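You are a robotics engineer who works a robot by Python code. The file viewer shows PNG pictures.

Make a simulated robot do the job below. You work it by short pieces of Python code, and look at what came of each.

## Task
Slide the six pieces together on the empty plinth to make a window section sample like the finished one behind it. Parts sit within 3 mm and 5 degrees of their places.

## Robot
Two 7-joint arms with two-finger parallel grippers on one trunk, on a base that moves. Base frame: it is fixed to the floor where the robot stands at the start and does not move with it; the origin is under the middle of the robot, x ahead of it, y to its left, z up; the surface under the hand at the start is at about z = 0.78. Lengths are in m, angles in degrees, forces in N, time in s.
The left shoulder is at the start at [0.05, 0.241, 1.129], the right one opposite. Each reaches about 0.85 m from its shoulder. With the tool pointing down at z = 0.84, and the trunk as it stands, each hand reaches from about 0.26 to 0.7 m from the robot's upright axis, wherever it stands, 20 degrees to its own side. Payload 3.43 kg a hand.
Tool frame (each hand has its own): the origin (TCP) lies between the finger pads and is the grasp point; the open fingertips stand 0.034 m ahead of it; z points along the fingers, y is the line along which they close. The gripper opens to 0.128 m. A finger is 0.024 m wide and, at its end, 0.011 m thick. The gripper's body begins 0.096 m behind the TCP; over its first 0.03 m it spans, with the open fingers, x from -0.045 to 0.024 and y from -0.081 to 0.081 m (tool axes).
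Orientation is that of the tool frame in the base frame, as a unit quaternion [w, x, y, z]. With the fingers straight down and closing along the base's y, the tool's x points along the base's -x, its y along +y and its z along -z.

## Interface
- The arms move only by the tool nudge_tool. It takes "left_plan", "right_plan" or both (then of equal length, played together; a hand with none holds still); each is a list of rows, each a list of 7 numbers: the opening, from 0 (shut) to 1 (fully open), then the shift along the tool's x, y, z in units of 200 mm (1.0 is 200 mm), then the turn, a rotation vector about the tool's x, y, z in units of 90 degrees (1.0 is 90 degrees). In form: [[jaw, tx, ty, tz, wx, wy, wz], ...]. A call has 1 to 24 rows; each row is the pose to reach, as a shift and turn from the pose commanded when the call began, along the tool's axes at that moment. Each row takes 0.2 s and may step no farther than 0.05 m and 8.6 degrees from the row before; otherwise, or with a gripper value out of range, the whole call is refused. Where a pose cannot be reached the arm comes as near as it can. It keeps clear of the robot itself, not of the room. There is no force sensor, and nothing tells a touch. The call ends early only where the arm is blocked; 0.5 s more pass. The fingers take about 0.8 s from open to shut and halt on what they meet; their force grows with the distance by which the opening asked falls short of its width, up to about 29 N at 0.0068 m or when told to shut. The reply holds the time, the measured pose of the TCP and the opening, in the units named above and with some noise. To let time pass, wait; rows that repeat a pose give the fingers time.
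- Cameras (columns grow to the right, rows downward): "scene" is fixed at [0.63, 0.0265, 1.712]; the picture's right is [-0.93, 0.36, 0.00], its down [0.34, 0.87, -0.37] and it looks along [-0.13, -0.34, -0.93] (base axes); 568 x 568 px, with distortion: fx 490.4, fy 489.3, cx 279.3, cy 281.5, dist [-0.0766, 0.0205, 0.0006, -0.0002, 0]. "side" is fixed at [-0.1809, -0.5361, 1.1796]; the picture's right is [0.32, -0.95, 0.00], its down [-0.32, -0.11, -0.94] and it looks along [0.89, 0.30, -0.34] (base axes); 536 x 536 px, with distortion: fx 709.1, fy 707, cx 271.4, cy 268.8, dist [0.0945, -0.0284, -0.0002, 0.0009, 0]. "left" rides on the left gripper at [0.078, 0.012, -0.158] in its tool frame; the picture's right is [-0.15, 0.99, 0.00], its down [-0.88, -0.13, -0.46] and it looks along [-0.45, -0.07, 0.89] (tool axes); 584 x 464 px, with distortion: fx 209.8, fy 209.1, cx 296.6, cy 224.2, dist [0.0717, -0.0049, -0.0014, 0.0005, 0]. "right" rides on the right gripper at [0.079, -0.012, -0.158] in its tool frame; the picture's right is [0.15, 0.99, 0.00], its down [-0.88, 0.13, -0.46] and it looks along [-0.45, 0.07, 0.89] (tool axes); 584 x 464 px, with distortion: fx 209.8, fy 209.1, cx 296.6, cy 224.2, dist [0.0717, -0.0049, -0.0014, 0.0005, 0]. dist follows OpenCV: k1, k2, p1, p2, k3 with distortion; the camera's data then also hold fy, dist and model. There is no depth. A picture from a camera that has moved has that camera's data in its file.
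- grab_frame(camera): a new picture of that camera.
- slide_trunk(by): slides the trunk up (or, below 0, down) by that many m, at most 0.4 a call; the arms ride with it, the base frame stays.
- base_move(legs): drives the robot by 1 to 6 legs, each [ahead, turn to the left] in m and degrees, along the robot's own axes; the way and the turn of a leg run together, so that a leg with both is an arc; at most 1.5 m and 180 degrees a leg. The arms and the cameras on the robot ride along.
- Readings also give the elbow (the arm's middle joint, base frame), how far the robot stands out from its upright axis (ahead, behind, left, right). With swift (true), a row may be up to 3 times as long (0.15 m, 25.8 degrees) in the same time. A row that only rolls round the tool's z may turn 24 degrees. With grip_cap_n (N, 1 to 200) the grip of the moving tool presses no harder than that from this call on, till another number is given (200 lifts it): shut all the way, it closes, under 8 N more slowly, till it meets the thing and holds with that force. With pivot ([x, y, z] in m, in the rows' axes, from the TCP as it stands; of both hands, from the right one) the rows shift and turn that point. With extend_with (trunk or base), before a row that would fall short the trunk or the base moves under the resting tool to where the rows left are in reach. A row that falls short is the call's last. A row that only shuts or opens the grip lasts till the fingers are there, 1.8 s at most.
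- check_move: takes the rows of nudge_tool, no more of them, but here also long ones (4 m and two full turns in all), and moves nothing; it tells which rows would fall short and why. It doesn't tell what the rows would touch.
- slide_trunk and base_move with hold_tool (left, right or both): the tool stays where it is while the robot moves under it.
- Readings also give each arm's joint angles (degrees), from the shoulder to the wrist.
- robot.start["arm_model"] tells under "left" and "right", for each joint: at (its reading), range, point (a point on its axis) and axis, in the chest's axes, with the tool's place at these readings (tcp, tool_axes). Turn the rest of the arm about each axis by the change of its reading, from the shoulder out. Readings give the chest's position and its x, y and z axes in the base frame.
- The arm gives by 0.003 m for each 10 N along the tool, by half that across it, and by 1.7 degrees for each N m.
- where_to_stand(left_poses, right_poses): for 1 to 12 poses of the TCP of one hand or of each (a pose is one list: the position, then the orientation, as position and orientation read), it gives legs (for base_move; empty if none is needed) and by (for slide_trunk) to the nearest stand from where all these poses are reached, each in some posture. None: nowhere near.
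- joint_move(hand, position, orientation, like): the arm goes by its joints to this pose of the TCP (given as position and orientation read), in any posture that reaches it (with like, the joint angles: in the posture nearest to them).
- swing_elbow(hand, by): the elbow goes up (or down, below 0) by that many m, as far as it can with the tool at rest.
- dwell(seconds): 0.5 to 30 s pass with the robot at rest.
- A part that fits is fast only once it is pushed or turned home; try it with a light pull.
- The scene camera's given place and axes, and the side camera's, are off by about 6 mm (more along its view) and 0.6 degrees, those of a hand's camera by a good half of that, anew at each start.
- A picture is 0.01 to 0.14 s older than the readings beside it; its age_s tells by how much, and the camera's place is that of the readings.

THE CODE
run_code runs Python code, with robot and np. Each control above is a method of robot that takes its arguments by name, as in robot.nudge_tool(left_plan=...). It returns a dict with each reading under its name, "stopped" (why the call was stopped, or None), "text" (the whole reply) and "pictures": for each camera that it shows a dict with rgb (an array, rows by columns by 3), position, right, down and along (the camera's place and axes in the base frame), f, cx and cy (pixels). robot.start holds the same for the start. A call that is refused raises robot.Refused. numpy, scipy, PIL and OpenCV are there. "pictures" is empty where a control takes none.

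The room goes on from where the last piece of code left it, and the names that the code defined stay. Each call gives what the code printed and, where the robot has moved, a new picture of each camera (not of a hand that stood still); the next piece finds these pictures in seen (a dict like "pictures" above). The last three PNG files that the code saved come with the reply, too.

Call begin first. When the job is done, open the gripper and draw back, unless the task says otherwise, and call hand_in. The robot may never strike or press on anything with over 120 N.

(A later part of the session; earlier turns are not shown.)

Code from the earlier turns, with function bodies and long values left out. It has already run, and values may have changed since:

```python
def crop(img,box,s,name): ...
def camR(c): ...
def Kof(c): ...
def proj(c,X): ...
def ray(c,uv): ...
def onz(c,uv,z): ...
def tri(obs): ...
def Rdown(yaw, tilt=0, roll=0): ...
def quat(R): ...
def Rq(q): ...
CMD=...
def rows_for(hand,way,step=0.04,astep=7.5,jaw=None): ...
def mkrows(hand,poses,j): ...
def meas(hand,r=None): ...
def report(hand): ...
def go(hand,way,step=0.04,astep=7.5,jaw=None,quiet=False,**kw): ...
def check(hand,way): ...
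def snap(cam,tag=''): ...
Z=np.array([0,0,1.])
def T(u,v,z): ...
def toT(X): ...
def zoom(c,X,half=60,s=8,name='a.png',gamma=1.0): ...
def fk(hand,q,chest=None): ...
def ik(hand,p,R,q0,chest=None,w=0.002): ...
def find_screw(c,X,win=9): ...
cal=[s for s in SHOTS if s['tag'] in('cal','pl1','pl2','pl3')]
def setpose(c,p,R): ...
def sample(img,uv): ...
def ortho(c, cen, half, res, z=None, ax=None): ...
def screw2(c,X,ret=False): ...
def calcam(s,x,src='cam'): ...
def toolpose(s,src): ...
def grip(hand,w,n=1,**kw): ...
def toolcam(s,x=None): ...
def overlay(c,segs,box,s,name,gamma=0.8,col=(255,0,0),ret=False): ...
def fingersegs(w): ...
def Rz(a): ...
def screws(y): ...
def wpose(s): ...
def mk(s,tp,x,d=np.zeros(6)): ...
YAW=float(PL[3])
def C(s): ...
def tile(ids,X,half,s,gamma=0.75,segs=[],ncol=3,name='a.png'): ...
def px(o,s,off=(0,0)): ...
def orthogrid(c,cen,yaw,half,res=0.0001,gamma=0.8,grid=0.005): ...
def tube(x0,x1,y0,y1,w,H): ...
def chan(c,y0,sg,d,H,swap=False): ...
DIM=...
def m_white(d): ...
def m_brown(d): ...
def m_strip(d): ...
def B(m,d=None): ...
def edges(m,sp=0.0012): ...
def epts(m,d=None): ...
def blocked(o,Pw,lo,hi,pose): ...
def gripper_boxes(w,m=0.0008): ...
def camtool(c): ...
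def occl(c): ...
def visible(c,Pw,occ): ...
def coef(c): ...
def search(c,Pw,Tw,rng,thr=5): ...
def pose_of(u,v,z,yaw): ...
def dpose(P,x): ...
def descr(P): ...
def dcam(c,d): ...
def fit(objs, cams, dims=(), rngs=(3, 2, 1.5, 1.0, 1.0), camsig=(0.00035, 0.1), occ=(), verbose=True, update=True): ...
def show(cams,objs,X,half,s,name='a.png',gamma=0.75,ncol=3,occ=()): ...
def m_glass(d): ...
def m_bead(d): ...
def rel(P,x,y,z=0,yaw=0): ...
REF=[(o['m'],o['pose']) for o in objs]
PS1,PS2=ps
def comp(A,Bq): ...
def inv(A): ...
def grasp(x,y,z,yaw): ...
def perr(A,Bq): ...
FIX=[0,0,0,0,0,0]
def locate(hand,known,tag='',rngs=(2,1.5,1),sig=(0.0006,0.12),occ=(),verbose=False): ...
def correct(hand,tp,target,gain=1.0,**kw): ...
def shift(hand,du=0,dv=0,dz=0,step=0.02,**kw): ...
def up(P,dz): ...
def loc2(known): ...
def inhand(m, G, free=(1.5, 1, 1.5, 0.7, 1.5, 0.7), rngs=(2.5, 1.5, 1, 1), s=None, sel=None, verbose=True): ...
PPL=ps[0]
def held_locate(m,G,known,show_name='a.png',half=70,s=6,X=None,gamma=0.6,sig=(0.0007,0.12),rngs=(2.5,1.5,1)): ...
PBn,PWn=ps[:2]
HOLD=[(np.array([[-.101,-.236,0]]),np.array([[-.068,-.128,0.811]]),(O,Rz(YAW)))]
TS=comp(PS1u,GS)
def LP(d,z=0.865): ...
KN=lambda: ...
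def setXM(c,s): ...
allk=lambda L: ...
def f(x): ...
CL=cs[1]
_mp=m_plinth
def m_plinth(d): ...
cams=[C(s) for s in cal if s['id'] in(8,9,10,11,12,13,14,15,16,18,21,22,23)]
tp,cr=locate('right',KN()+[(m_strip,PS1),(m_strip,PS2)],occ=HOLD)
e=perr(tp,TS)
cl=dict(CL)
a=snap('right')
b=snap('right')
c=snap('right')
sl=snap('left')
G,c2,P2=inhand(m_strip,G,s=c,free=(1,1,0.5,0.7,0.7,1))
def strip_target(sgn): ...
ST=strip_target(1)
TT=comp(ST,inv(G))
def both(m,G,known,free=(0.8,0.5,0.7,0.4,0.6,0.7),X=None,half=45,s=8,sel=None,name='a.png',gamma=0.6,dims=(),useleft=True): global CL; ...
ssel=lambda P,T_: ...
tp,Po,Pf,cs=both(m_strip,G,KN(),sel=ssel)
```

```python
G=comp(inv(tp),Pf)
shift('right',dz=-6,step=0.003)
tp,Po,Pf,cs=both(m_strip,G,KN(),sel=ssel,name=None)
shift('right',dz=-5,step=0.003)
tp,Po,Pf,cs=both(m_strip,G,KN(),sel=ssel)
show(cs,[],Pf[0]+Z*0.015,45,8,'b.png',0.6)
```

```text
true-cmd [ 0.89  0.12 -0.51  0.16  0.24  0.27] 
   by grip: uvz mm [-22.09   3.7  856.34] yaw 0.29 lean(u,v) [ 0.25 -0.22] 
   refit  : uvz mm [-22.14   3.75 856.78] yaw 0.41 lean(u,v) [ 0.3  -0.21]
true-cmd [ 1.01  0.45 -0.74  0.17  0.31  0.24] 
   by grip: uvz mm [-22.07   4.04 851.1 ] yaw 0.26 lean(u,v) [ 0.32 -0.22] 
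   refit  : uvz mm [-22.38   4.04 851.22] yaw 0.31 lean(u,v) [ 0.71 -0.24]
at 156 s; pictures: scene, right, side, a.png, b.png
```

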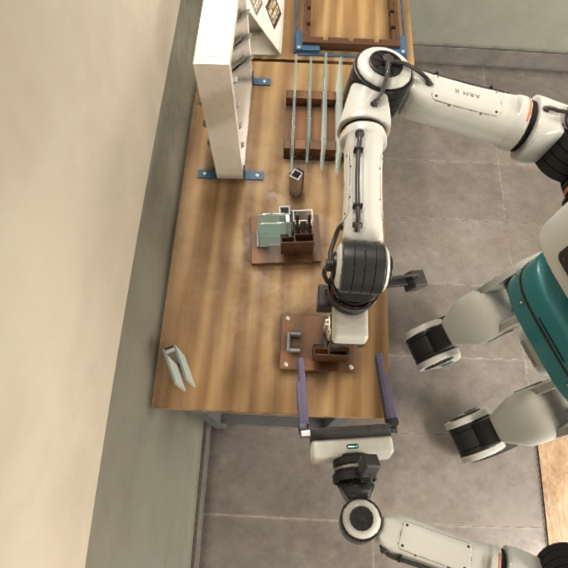

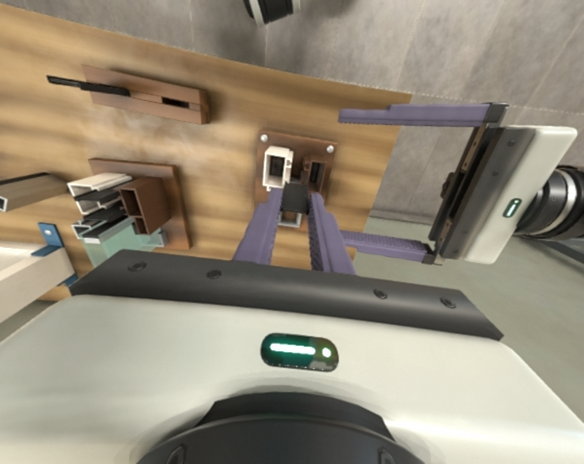

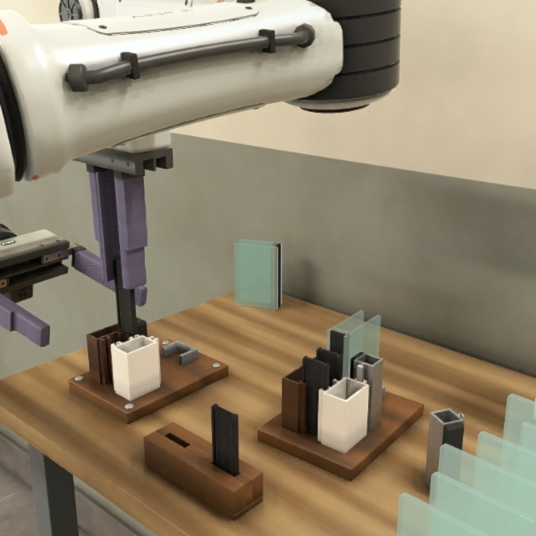

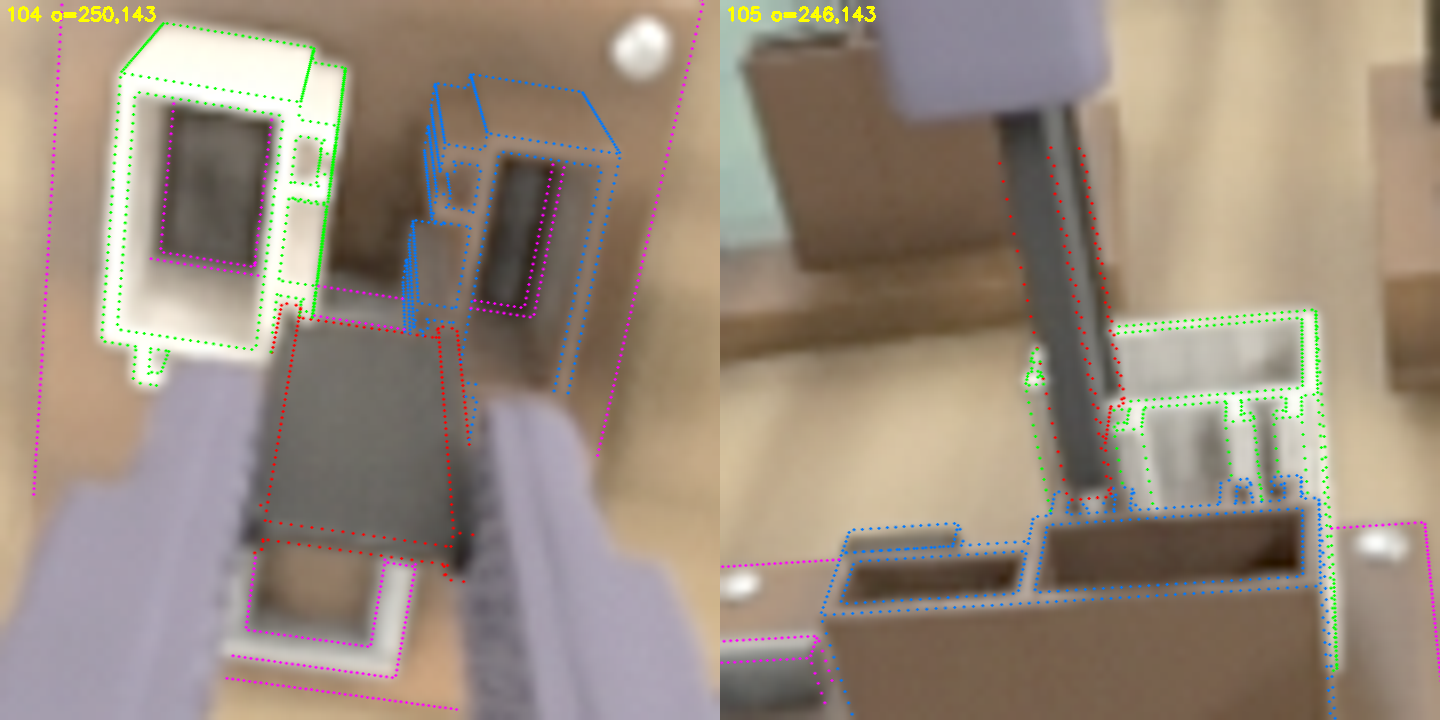

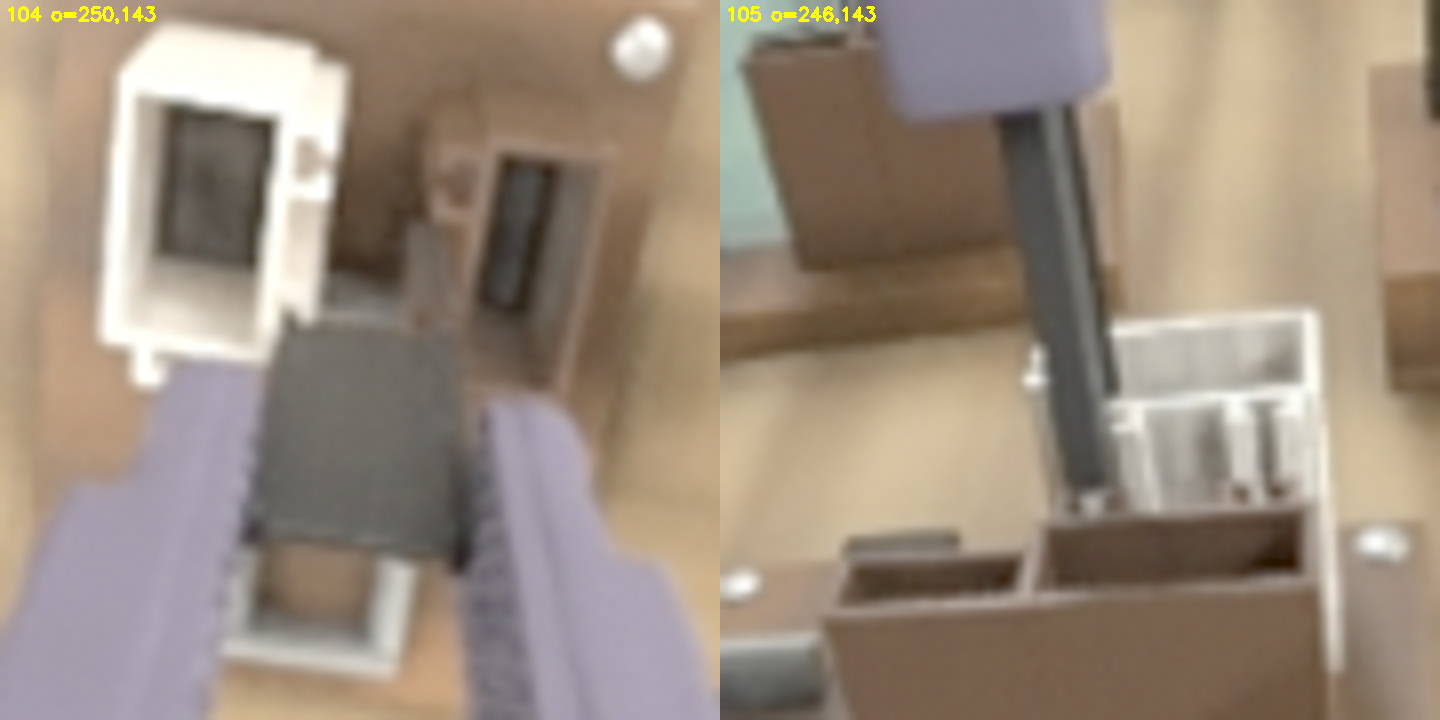

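```python
shift('right',0,-0.5,-1.5,step=0.003)
tp,Po,Pf,cs=both(m_strip,G,KN(),sel=ssel)
```

```text
true-cmd [ 0.97  0.2  -0.35  0.12  0.22  0.24] 
   by grip: uvz mm [-21.98   3.22 849.99] yaw 0.26 lean(u,v) [ 0.23 -0.18] 
   refit  : uvz mm [-22.22   3.26 850.04] yaw 0.32 lean(u,v) [ 0.64 -0.21]
at 156 s; pictures: scene, side, a.png
```

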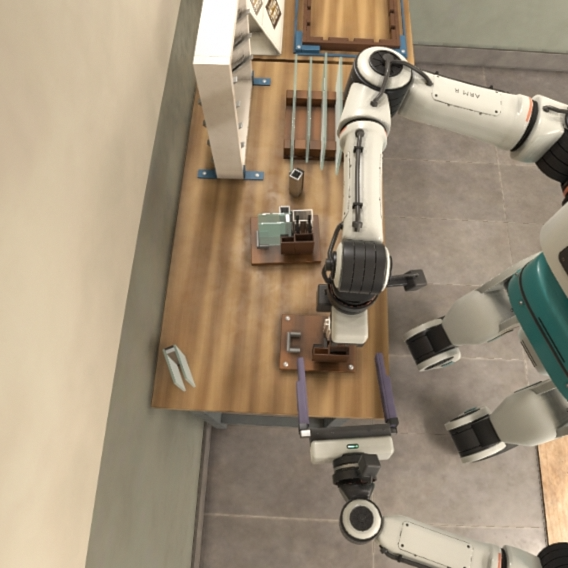

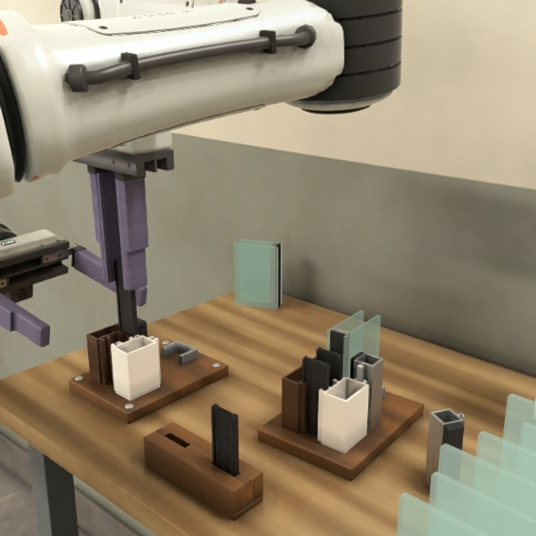

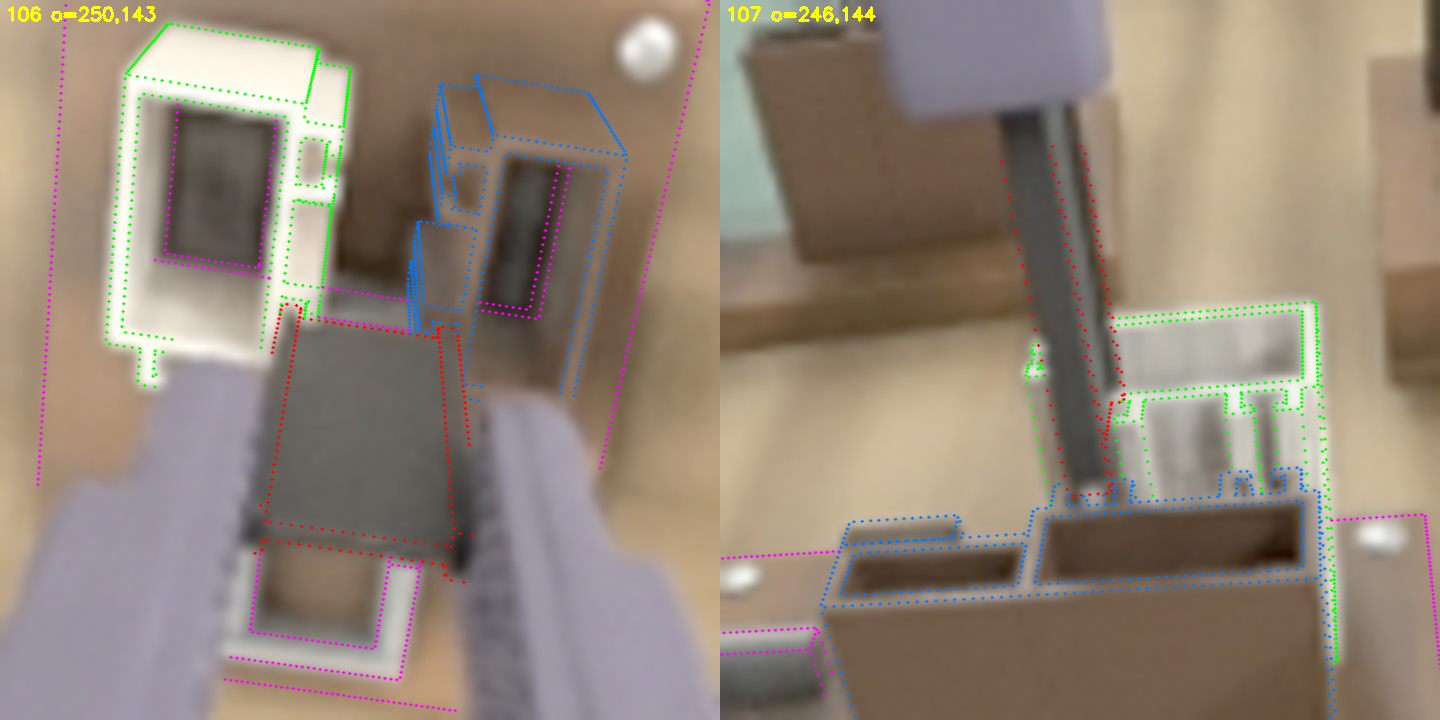

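```python
tsel=lambda P,T_:P[:,2]>12
for dz in(-3,-3,-3,-3):
    shift('right',dz=dz,step=0.002)
    tp,Po,Pf,cs=both(m_strip,G,KN(),sel=tsel,X=T(-0.022,0.003,0.86))
    if perr(tp,CMD['right'])[2]>0.8 or Pf[0][2]-Po[0][2]>0.0015: print('resistance'); break
show(cs,[],T(-0.022,0.003,0.86),45,8,'b.png',0.6)
```

```text
true-cmd [ 1.03 -0.41 -0.5   0.14  0.25  0.3 ] 
   by grip: uvz mm [-21.97   2.63 846.84] yaw 0.32 lean(u,v) [ 0.26 -0.19] 
   refit  : uvz mm [-22.13   2.78 846.98] yaw 0.40 lean(u,v) [ 0.37 -0.15]
true-cmd [ 1.08 -0.13 -0.82  0.12  0.27  0.24] 
   by grip: uvz mm [-21.95   2.88 843.53] yaw 0.25 lean(u,v) [ 0.28 -0.17] 
   refit  : uvz mm [-22.14   2.98 843.83] yaw 0.43 lean(u,v) [ 0.52 -0.16]
true-cmd [ 1.03  0.09 -1.4   0.09  0.27  0.22] 
   by grip: uvz mm [-21.99   3.06 839.94] yaw 0.23 lean(u,v) [ 0.28 -0.15] 
   refit  : uvz mm [-22.21   3.08 840.31] yaw 0.40 lean(u,v) [ 0.51 -0.23]
true-cmd [ 1.21  0.21 -0.88  0.1   0.23  0.22] 
   by grip: uvz mm [-21.76   3.2  837.46] yaw 0.24 lean(u,v) [ 0.24 -0.16] 
   refit  : uvz mm [-22.11   3.26 837.87] yaw 0.46 lean(u,v) [ 0.53 -0.2 ]
at 159 s; pictures: scene, right, side, a.png, b.png
```

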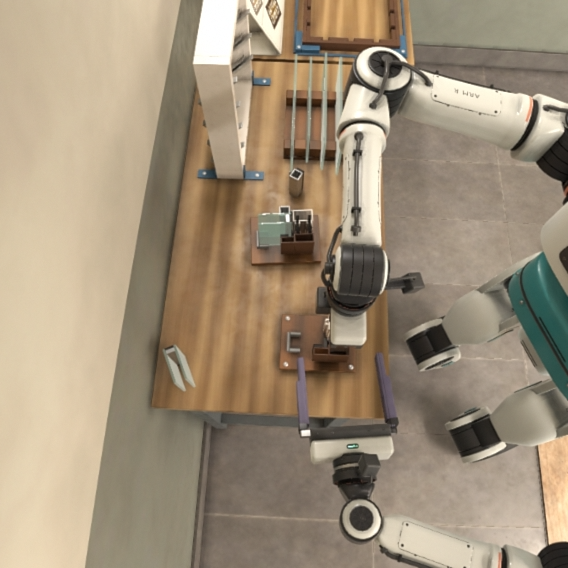

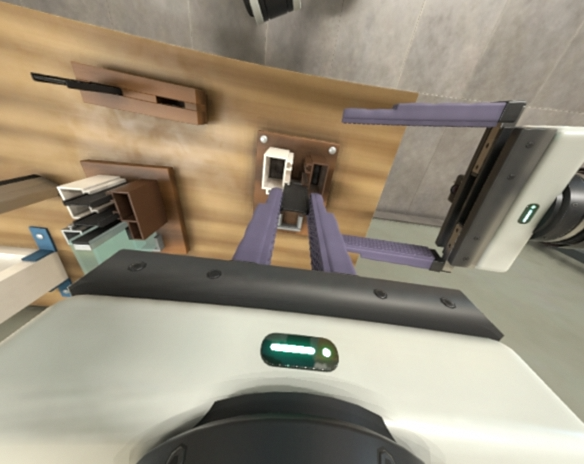

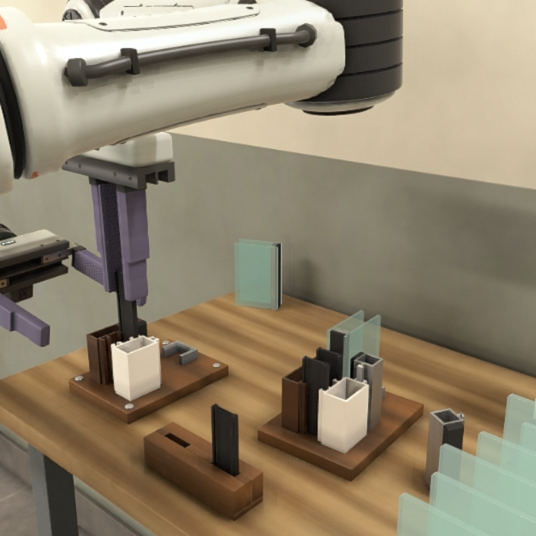

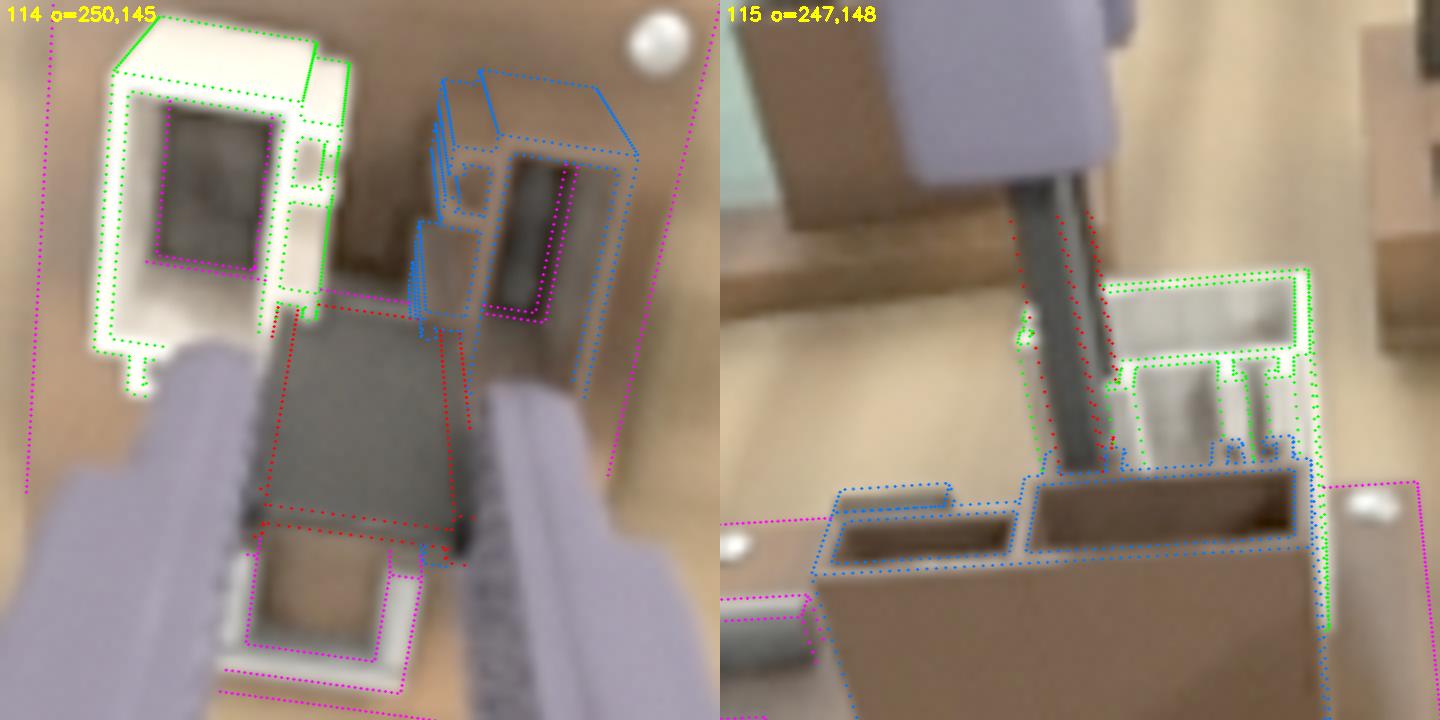

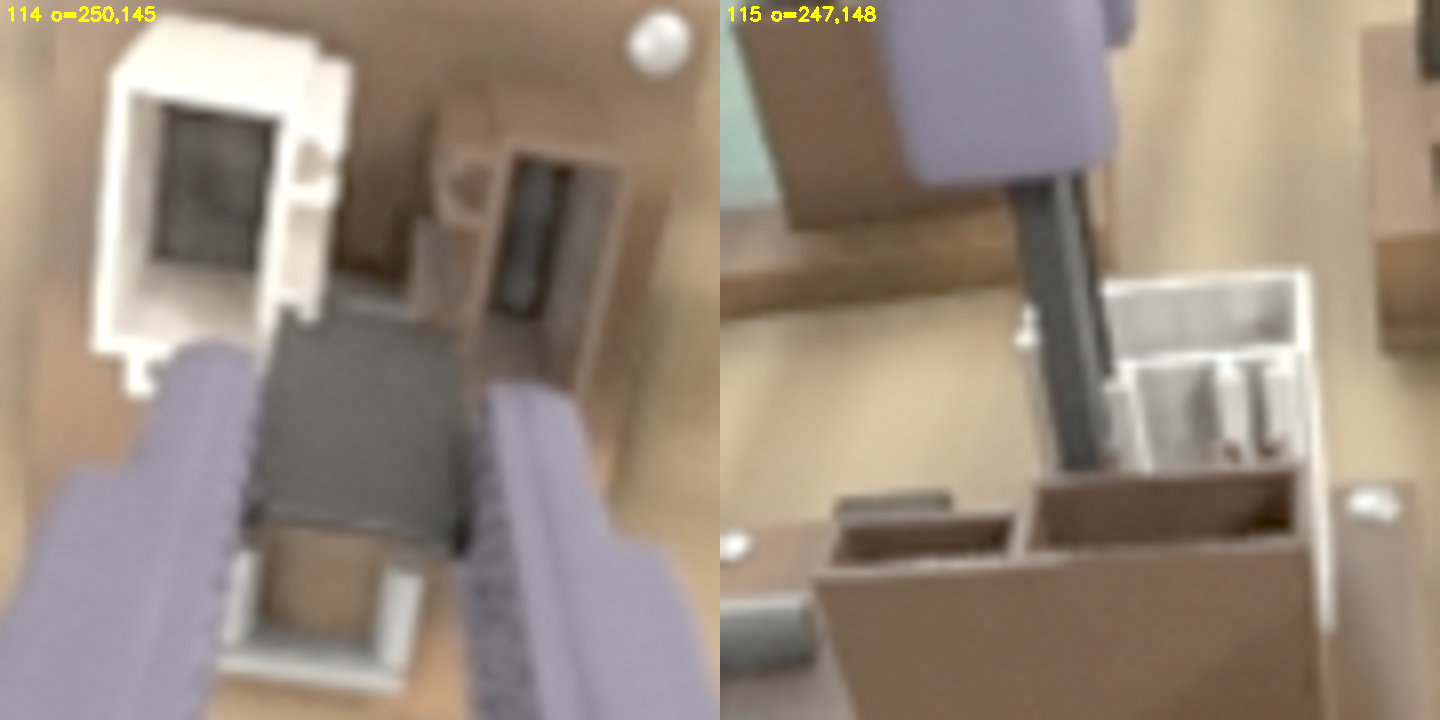

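```python
for du,dz in((-0.15,-7),(0,-7),(-0.15,-7),(0,-7),(0,-6),(0,-5)):
    shift('right',du,0,dz,step=0.003)
    tp,Po,Pf,cs=both(m_strip,G,KN(),sel=tsel,X=T(-0.022,0.003,0.86))
    if perr(tp,CMD['right'])[2]>0.8 or Pf[0][2]-Po[0][2]>0.0015: print('resistance'); break
print('fingertip z',tp[0][2]-0.034)
```

```text
true-cmd [ 0.84  0.95 -1.09  0.03  0.32  0.2 ] 
   by grip: uvz mm [-22.42   3.83 830.25] yaw 0.21 lean(u,v) [ 0.33 -0.09] 
   refit  : uvz mm [-22.78   3.65 830.67] yaw 0.39 lean(u,v) [ 0.63 -0.06]
true-cmd [ 0.73  0.07 -1.63  0.12  0.31  0.21] 
   by grip: uvz mm [-22.52   3.09 822.72] yaw 0.22 lean(u,v) [ 0.32 -0.18] 
   refit  : uvz mm [-22.67   3.13 823.02] yaw 0.30 lean(u,v) [ 0.56 -0.2 ]
true-cmd [ 1.39  0.94 -1.3   0.07  0.33  0.24] 
   by grip: uvz mm [-22.03   3.88 816.04] yaw 0.26 lean(u,v) [ 0.34 -0.13] 
   refit  : uvz mm [-22.22   3.87 816.34] yaw 0.41 lean(u,v) [ 0.56 -0.13]
true-cmd [ 1.12  0.18 -1.58  0.04  0.35  0.25] 
   by grip: uvz mm [-22.34   3.07 808.76] yaw 0.27 lean(u,v) [ 0.36 -0.1 ] 
   refit  : uvz mm [-22.38   3.09 808.98] yaw 0.41 lean(u,v) [ 0.53 -0.11]
true-cmd [ 1.19  0.14 -0.49  0.14  0.28  0.22] 
   by grip: uvz mm [-22.16   3.18 803.85] yaw 0.24 lean(u,v) [ 0.29 -0.19] 
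   refit  : uvz mm [-22.13   3.16 804.02] yaw 0.35 lean(u,v) [ 0.46 -0.19]
true-cmd [ 1.4   0.2  -1.13  0.13  0.31  0.22] 
   by grip: uvz mm [-21.99   3.23 798.21] yaw 0.24 lean(u,v) [ 0.32 -0.18] 
   refit  : uvz mm [-21.81   3.25 798.26] yaw 0.25 lean(u,v) [ 0.44 -0.18]
fingertip z 0.8568443687019264
at 164 s; pictures: scene, right, side, a.png
```

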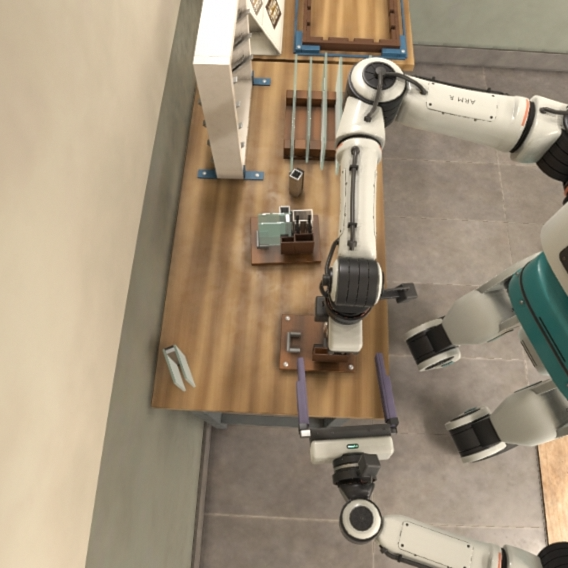

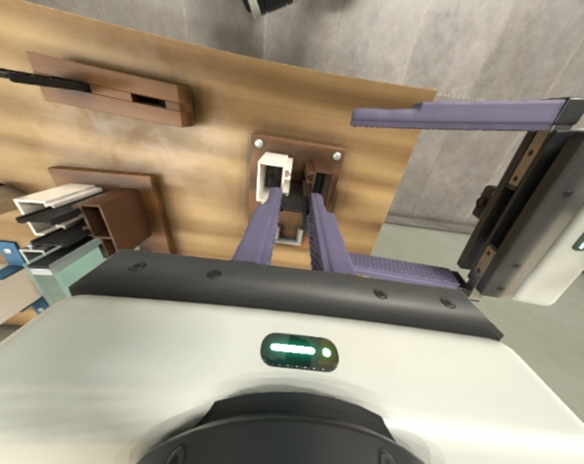

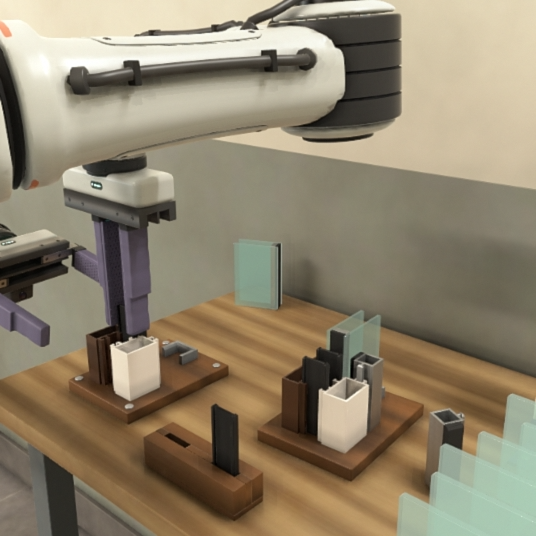

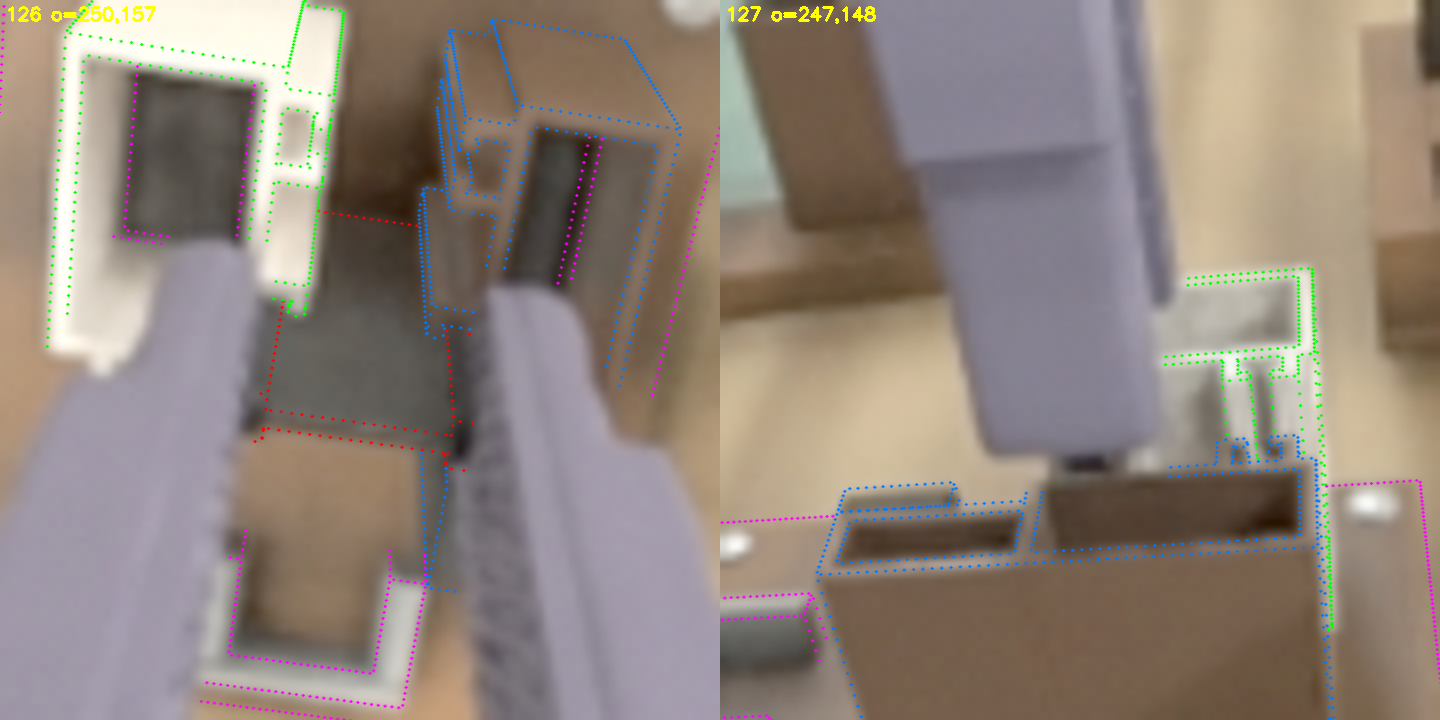

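```python
for dz in(-2,-1.5,-1.5):
    shift('right',0,0,dz,step=0.002)
    tp,Po,Pf,cs=both(m_strip,G,KN(),sel=tsel,name=None,useleft=False); print('fingertip z',tp[0][2]-0.034)
    if perr(tp,CMD['right'])[2]>0.3 or Pf[0][2]-Po[0][2]>0.0015: print('resistance'); break
grip('right',0.040,2)
shift('right',dz=12,step=0.006); shift('right',dz=25,step=0.015)
sh=[snap('right')]; sl=snap('left'); cl=dict(CL); cl['rgb']=sl['rgb']; cl['id']=sl['id']; cl['occ']=[]
go('right',[(T(0.02,-0.03,0.945),Rdown(YAW))],quiet=True); sh.append(snap('right'))
ps,cs=fit([dict(m=m_strip,pose=ST,free=[1,1,3,0.4,0.4,1]),dict(m=m_brown,pose=PBn,free=[.3,.3,.3,0,0,.5]),dict(m=m_white,pose=PWn,free=[.3,.3,.3,0,0,.5]),dict(m=m_plinth,pose=PPL,free=FIX)],[C(s) for s in sh]+[cl],rngs=(2.5,1.5,1))
PSa=ps[0]
show(cs,[(m_strip,PSa)]+KN(),T(-0.03,0,0.85),50,5,'a.png',0.6)
```

```text
true-cmd [ 1.36  0.24 -1.41  0.11  0.34  0.23] 
   by grip: uvz mm [-22.08   3.25 795.93] yaw 0.25 lean(u,v) [ 0.35 -0.17] 
   refit  : uvz mm [-21.9    3.2  795.97] yaw 0.22 lean(u,v) [ 0.48 -0.24]
fingertip z 0.8545657179732644
true-cmd [ 1.32  0.22 -1.07  0.13  0.32  0.19] 
   by grip: uvz mm [-22.09   3.25 794.77] yaw 0.20 lean(u,v) [ 0.33 -0.19] 
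   refit  : uvz mm [-21.9    3.25 794.8 ] yaw 0.20 lean(u,v) [ 0.47 -0.2 ]
fingertip z 0.8533993801398793
true-cmd [ 1.27  0.2  -0.75  0.17  0.33  0.21] 
   by grip: uvz mm [-22.16   3.31 793.59] yaw 0.23 lean(u,v) [ 0.34 -0.23] 
   refit  : uvz mm [-21.98   3.32 793.64] yaw 0.23 lean(u,v) [ 0.48 -0.24]
fingertip z 0.852226027629857
grip right asked 0.04 width 0.0401 None
n 4793 median |r| px 0.24
  m_strip uvz mm [-22.12   3.46 795.07] yaw 0.14 lean(u,v) [0.06 0.04] sd [0.27 0.41 0.55] [0.33 0.22 0.47]
  m_brown uvz mm [-34.45  27.26 795.26] yaw 0.14 lean(u,v) [0. 0.] sd [0.08 0.08 0.13] [0.   0.   0.13]
  m_white uvz mm [-34.53 -23.76 795.06] yaw 0.08 lean(u,v) [0. 0.] sd [0.08 0.08 0.15] [0.   0.   0.15]
  m_plinth uvz mm [  0.     0.   793.87] yaw 0.01 lean(u,v) [0. 0.] sd [0. 0. 0.] [0. 0. 0.]
  cam shifts mm [0.4, 0.4, 0.7]
at 169 s; pictures: scene, right, side, a.png
```

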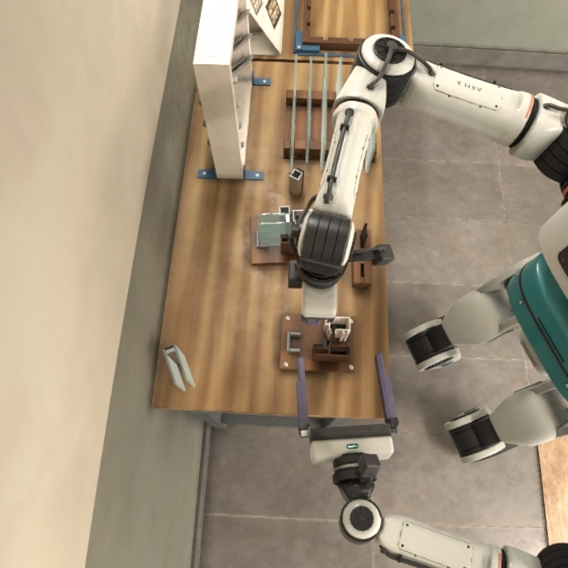

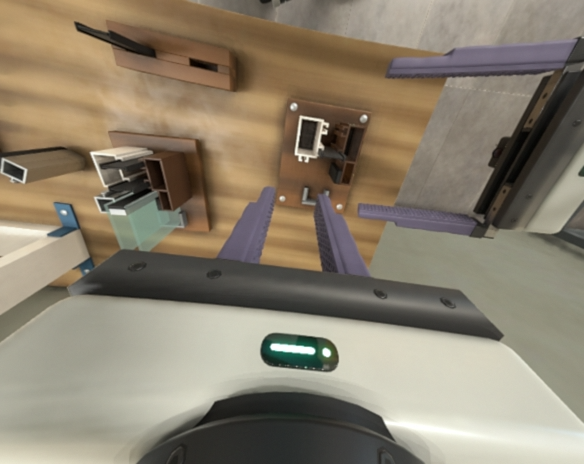

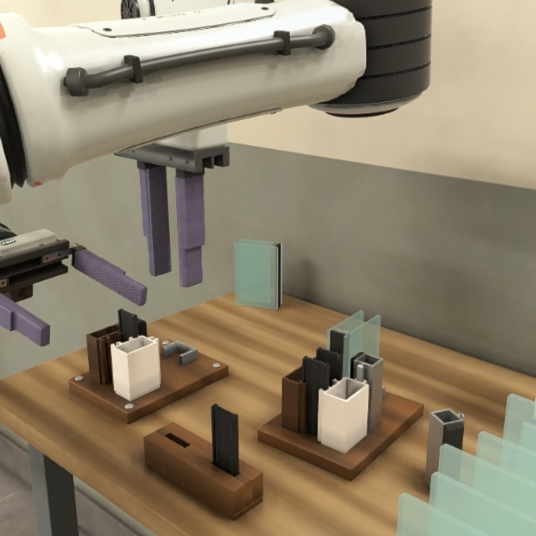

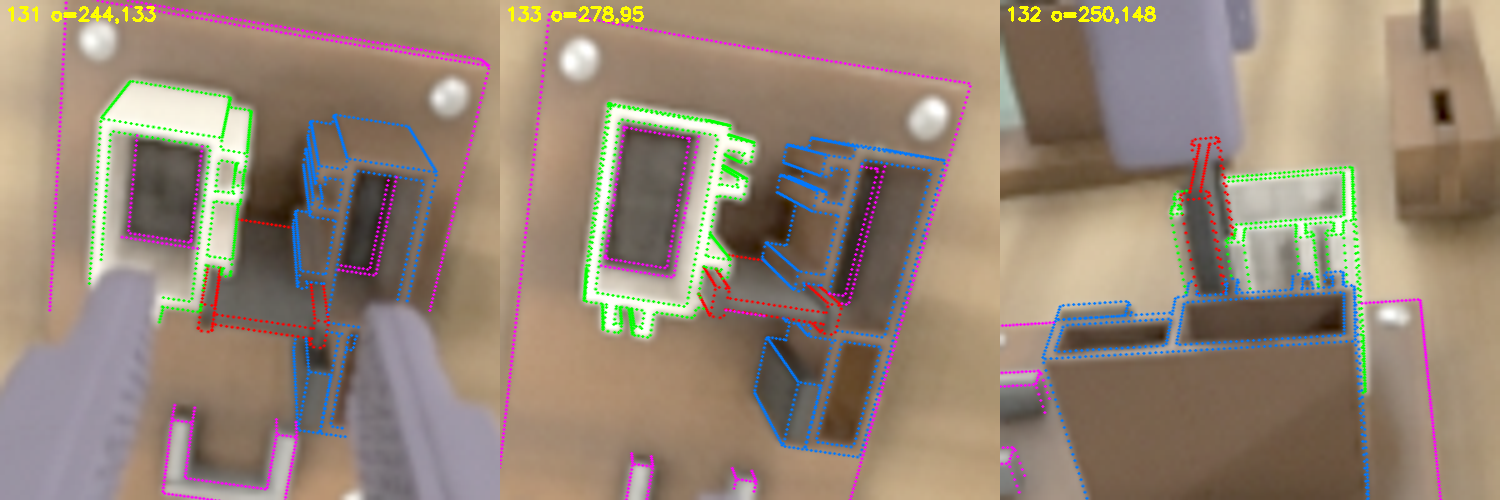

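```python
PBn,PWn=ps[1],ps[2]; CL=cs[2]
KN=lambda:[(m_brown,PBn),(m_white,PWn),(m_plinth,PPL),(m_strip,PSa)]
PS2u=(PS2[0]+PS2[1]@[0,0,0.07]-Z*0.07,Rz(YAW))
TS=comp(PS2u,grasp(0,0,80-19+34,0))
go('right',[up(TS,65),up(TS,35)],jaw=0.044/0.128)
shift('right',0,0,-15,step=0.008)
tp,cr=locate('right',KN()+[(m_strip,PS2)]+REF,occ=HOLD); e=perr(tp,TS); print(e.round(2))
shift('right',-e[0]*0.6,-e[1]*0.6,-e[2],step=0.008)
tp,cr=locate('right',KN()+[(m_strip,PS2)]+REF,occ=HOLD); e=perr(tp,TS); print(e.round(2))
show([cr],[(m_strip,PS2)],T(-0.085,-0.215,0.85),50,7,'b.png',0.6,occ=HOLD)
```

```text
right t 171.1 pos [ 0.3107 -0.3292  0.9164] err mm [2.4 2.1 1.4] rot err [ 0.07 -0.25  0.24] w 0.0439 q [96.9, 84.0, -91.8, 134.1, 93.9, -92.9, 73.6]
true-cmd [ 0.71  0.65 -0.14  0.13 -0.14  0.07]  reading-cmd [ 0.83  1.   -0.24  0.07 -0.1   0.19]
[ 0.71  0.65 19.86  0.13 -0.14  0.07]
true-cmd [ 1.26 -0.84  0.53  0.14 -0.14  0.06]  reading-cmd [ 1.7   0.09  0.49  0.13 -0.12  0.23]
[ 0.83 -1.23  0.66  0.14 -0.14  0.06]
at 173 s; pictures: scene, right, side, b.png
```

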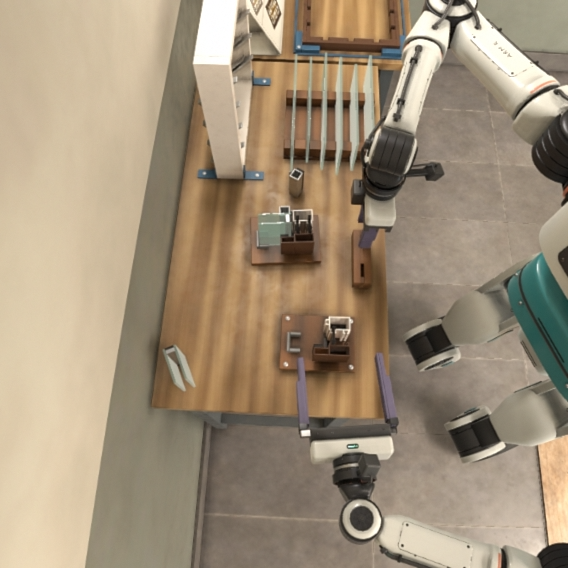

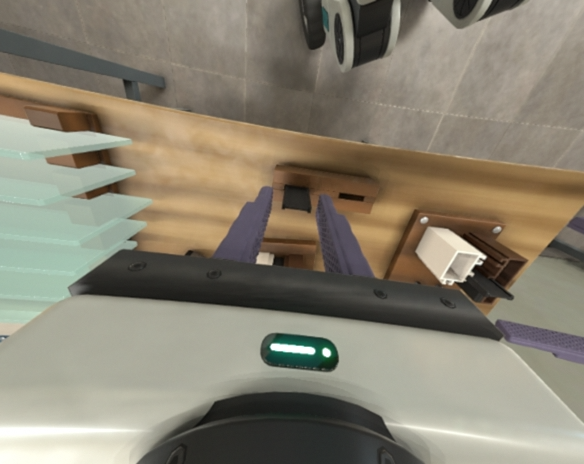

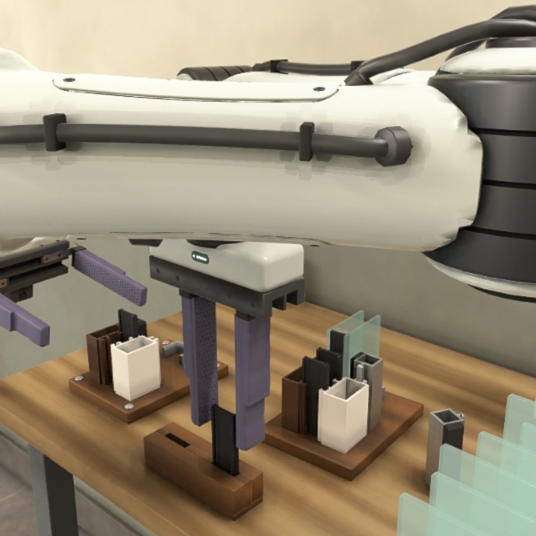

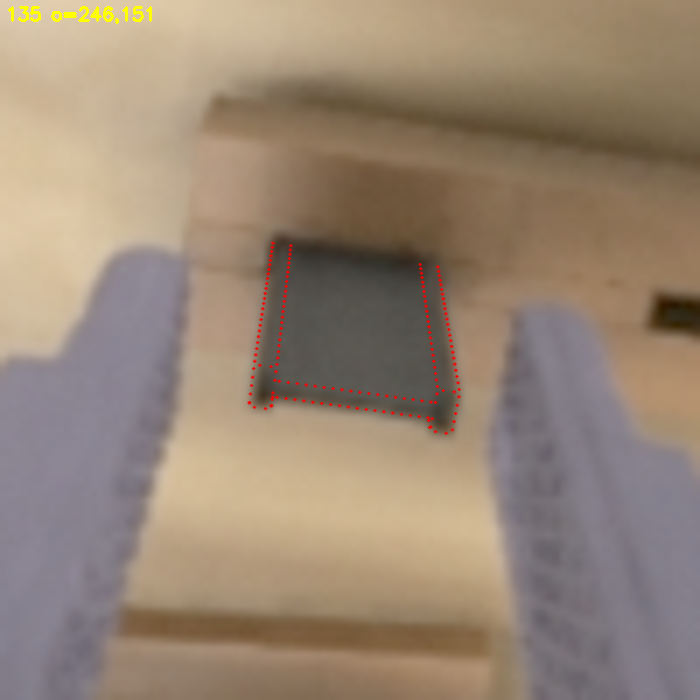

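```python
for i in range(3):
    if abs(e[1])<0.5: break
    shift('right',-e[0]*0.4,-e[1]*0.55,-0.5)
    tp,cr=locate('right',KN()+[(m_strip,PS2)],occ=HOLD); e=perr(tp,TS); print(e.round(2))
grip('right',0.034); grip('right',0.0,grip_cap_n=20)
G=comp(inv(tp),PS2)
shift('right',dz=12,step=0.004); shift('right',dz=30,step=0.008); shift('right',dz=55,step=0.02); c=snap('right')
G,c2,P2=inhand(m_strip,G,s=c,free=(1,1,0.5,0.7,0.7,1),sel=ssel)
show([c2],[(m_strip,P2)],P2[0]+Z*.04,40,10,'b.png',0.7)
```

```text
true-cmd [ 0.34 -0.37 -0.11  0.11 -0.14 -0.01]  reading-cmd [ 0.63  0.23 -0.24  0.08 -0.14  0.15]
[-0.42 -0.08 -0.48  0.11 -0.14 -0.01]
grip right asked 0.034 width 0.0343 None
grip right asked 0.0 width 0.0259 None
n 104 median |r| px 0.14
  m_strip uvz mm [  0.1   -0.19 805.47] yaw -0.20 lean(u,v) [0.62 0.06] sd [0.26 0.22 0.48] [0.29 0.22 0.8 ]
  cam shifts mm [0.0]
change in hand [-0.52  0.48 -0.01  0.53  0.83 -0.23]
at 179 s; pictures: scene, right, side, b.png
```

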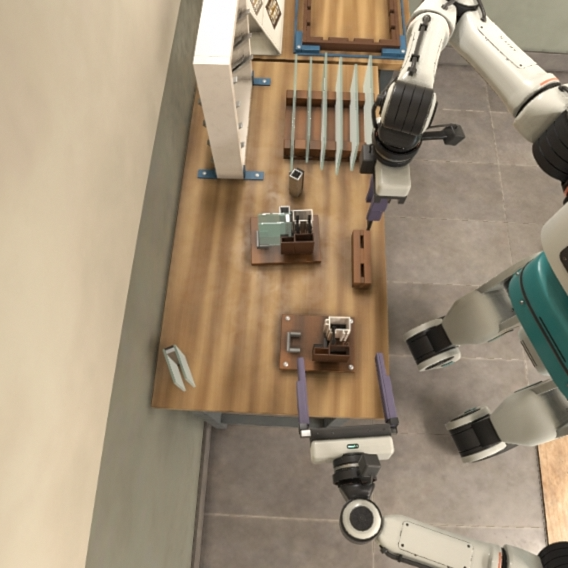

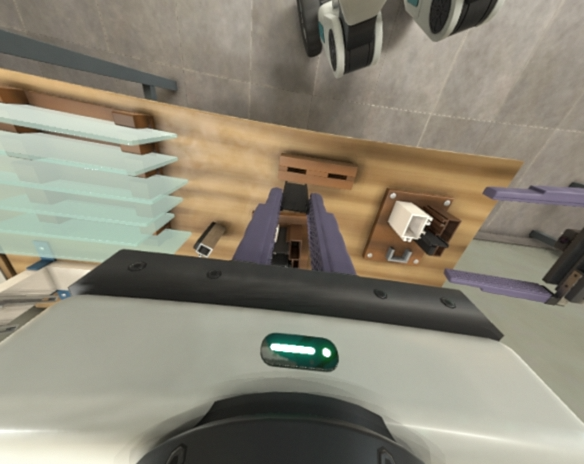

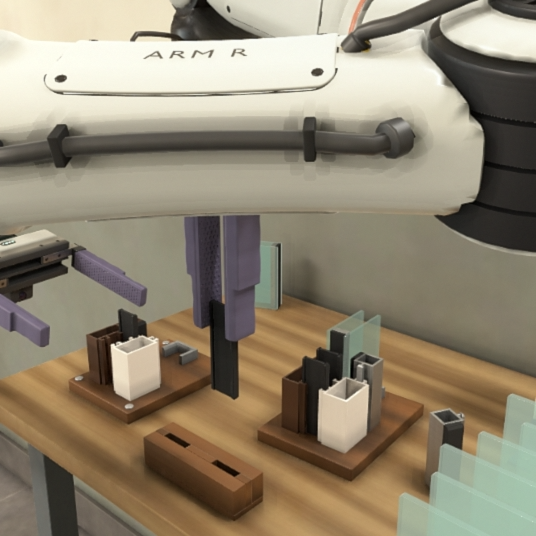

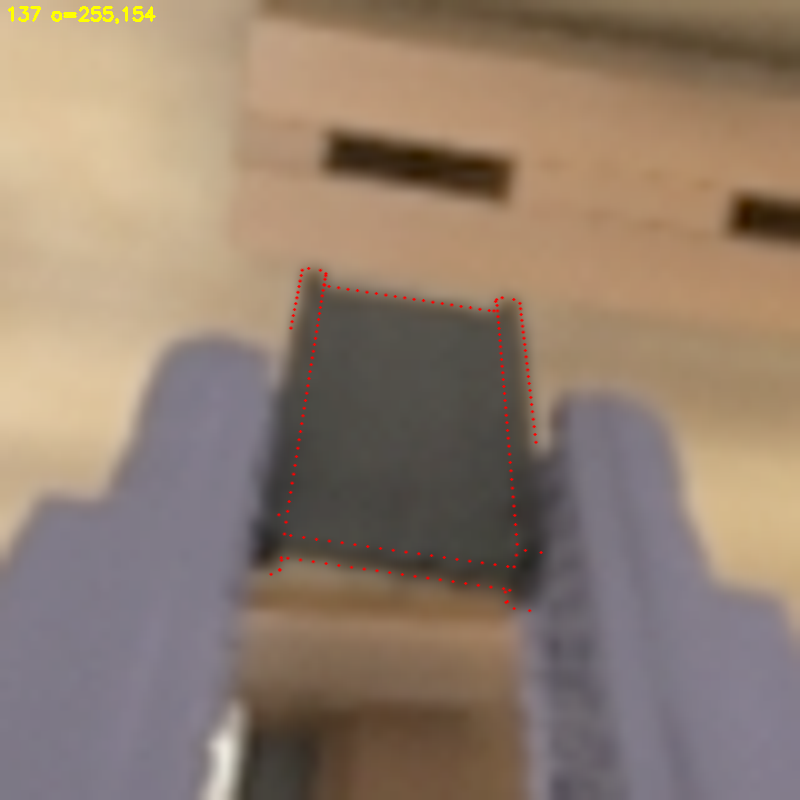

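```python
ST=strip_target(-1); print(descr(ST))
TT=comp(ST,inv(G))
go('right',[up(TT,90)]); go('right',[up(TT,66)],step=0.008)
tp,Po,Pf,cs=both(m_strip,G,KN(),sel=ssel)
show(cs,[],Pf[0]+Z*0.015,45,8,'b.png',0.6)
```

```text
uvz mm [-46.49   3.22 795.  ] yaw -0.27 lean(u,v) [0. 0.]
right t 180.5 pos [ 0.4277 -0.1487  0.9794] err mm [-2.  -2.2 -0.1] rot err [-0.28 -0.01  0.19] w 0.0259 q [99.0, 38.0, -85.8, 106.6, 99.0, -97.5, 93.0]
right t 181.3 pos [ 0.4281 -0.1474  0.9549] err mm [-1.6 -0.9 -0.6] rot err [-0.03  0.05  0.2 ] w 0.0259 q [96.4, 38.5, -87.0, 107.7, 96.3, -95.2, 93.2]
true-cmd [-1.31 -0.6  -1.36 -0.1   0.11  0.2 ] 
   by grip: uvz mm [-47.98   2.47 859.64] yaw -0.06 lean(u,v) [0.11 0.1 ] 
   refit  : uvz mm [-48.72   2.69 860.3 ] yaw 0.67 lean(u,v) [ 0.13 -0.02]
at 181 s; pictures: scene, right, side, a.png, b.png
```

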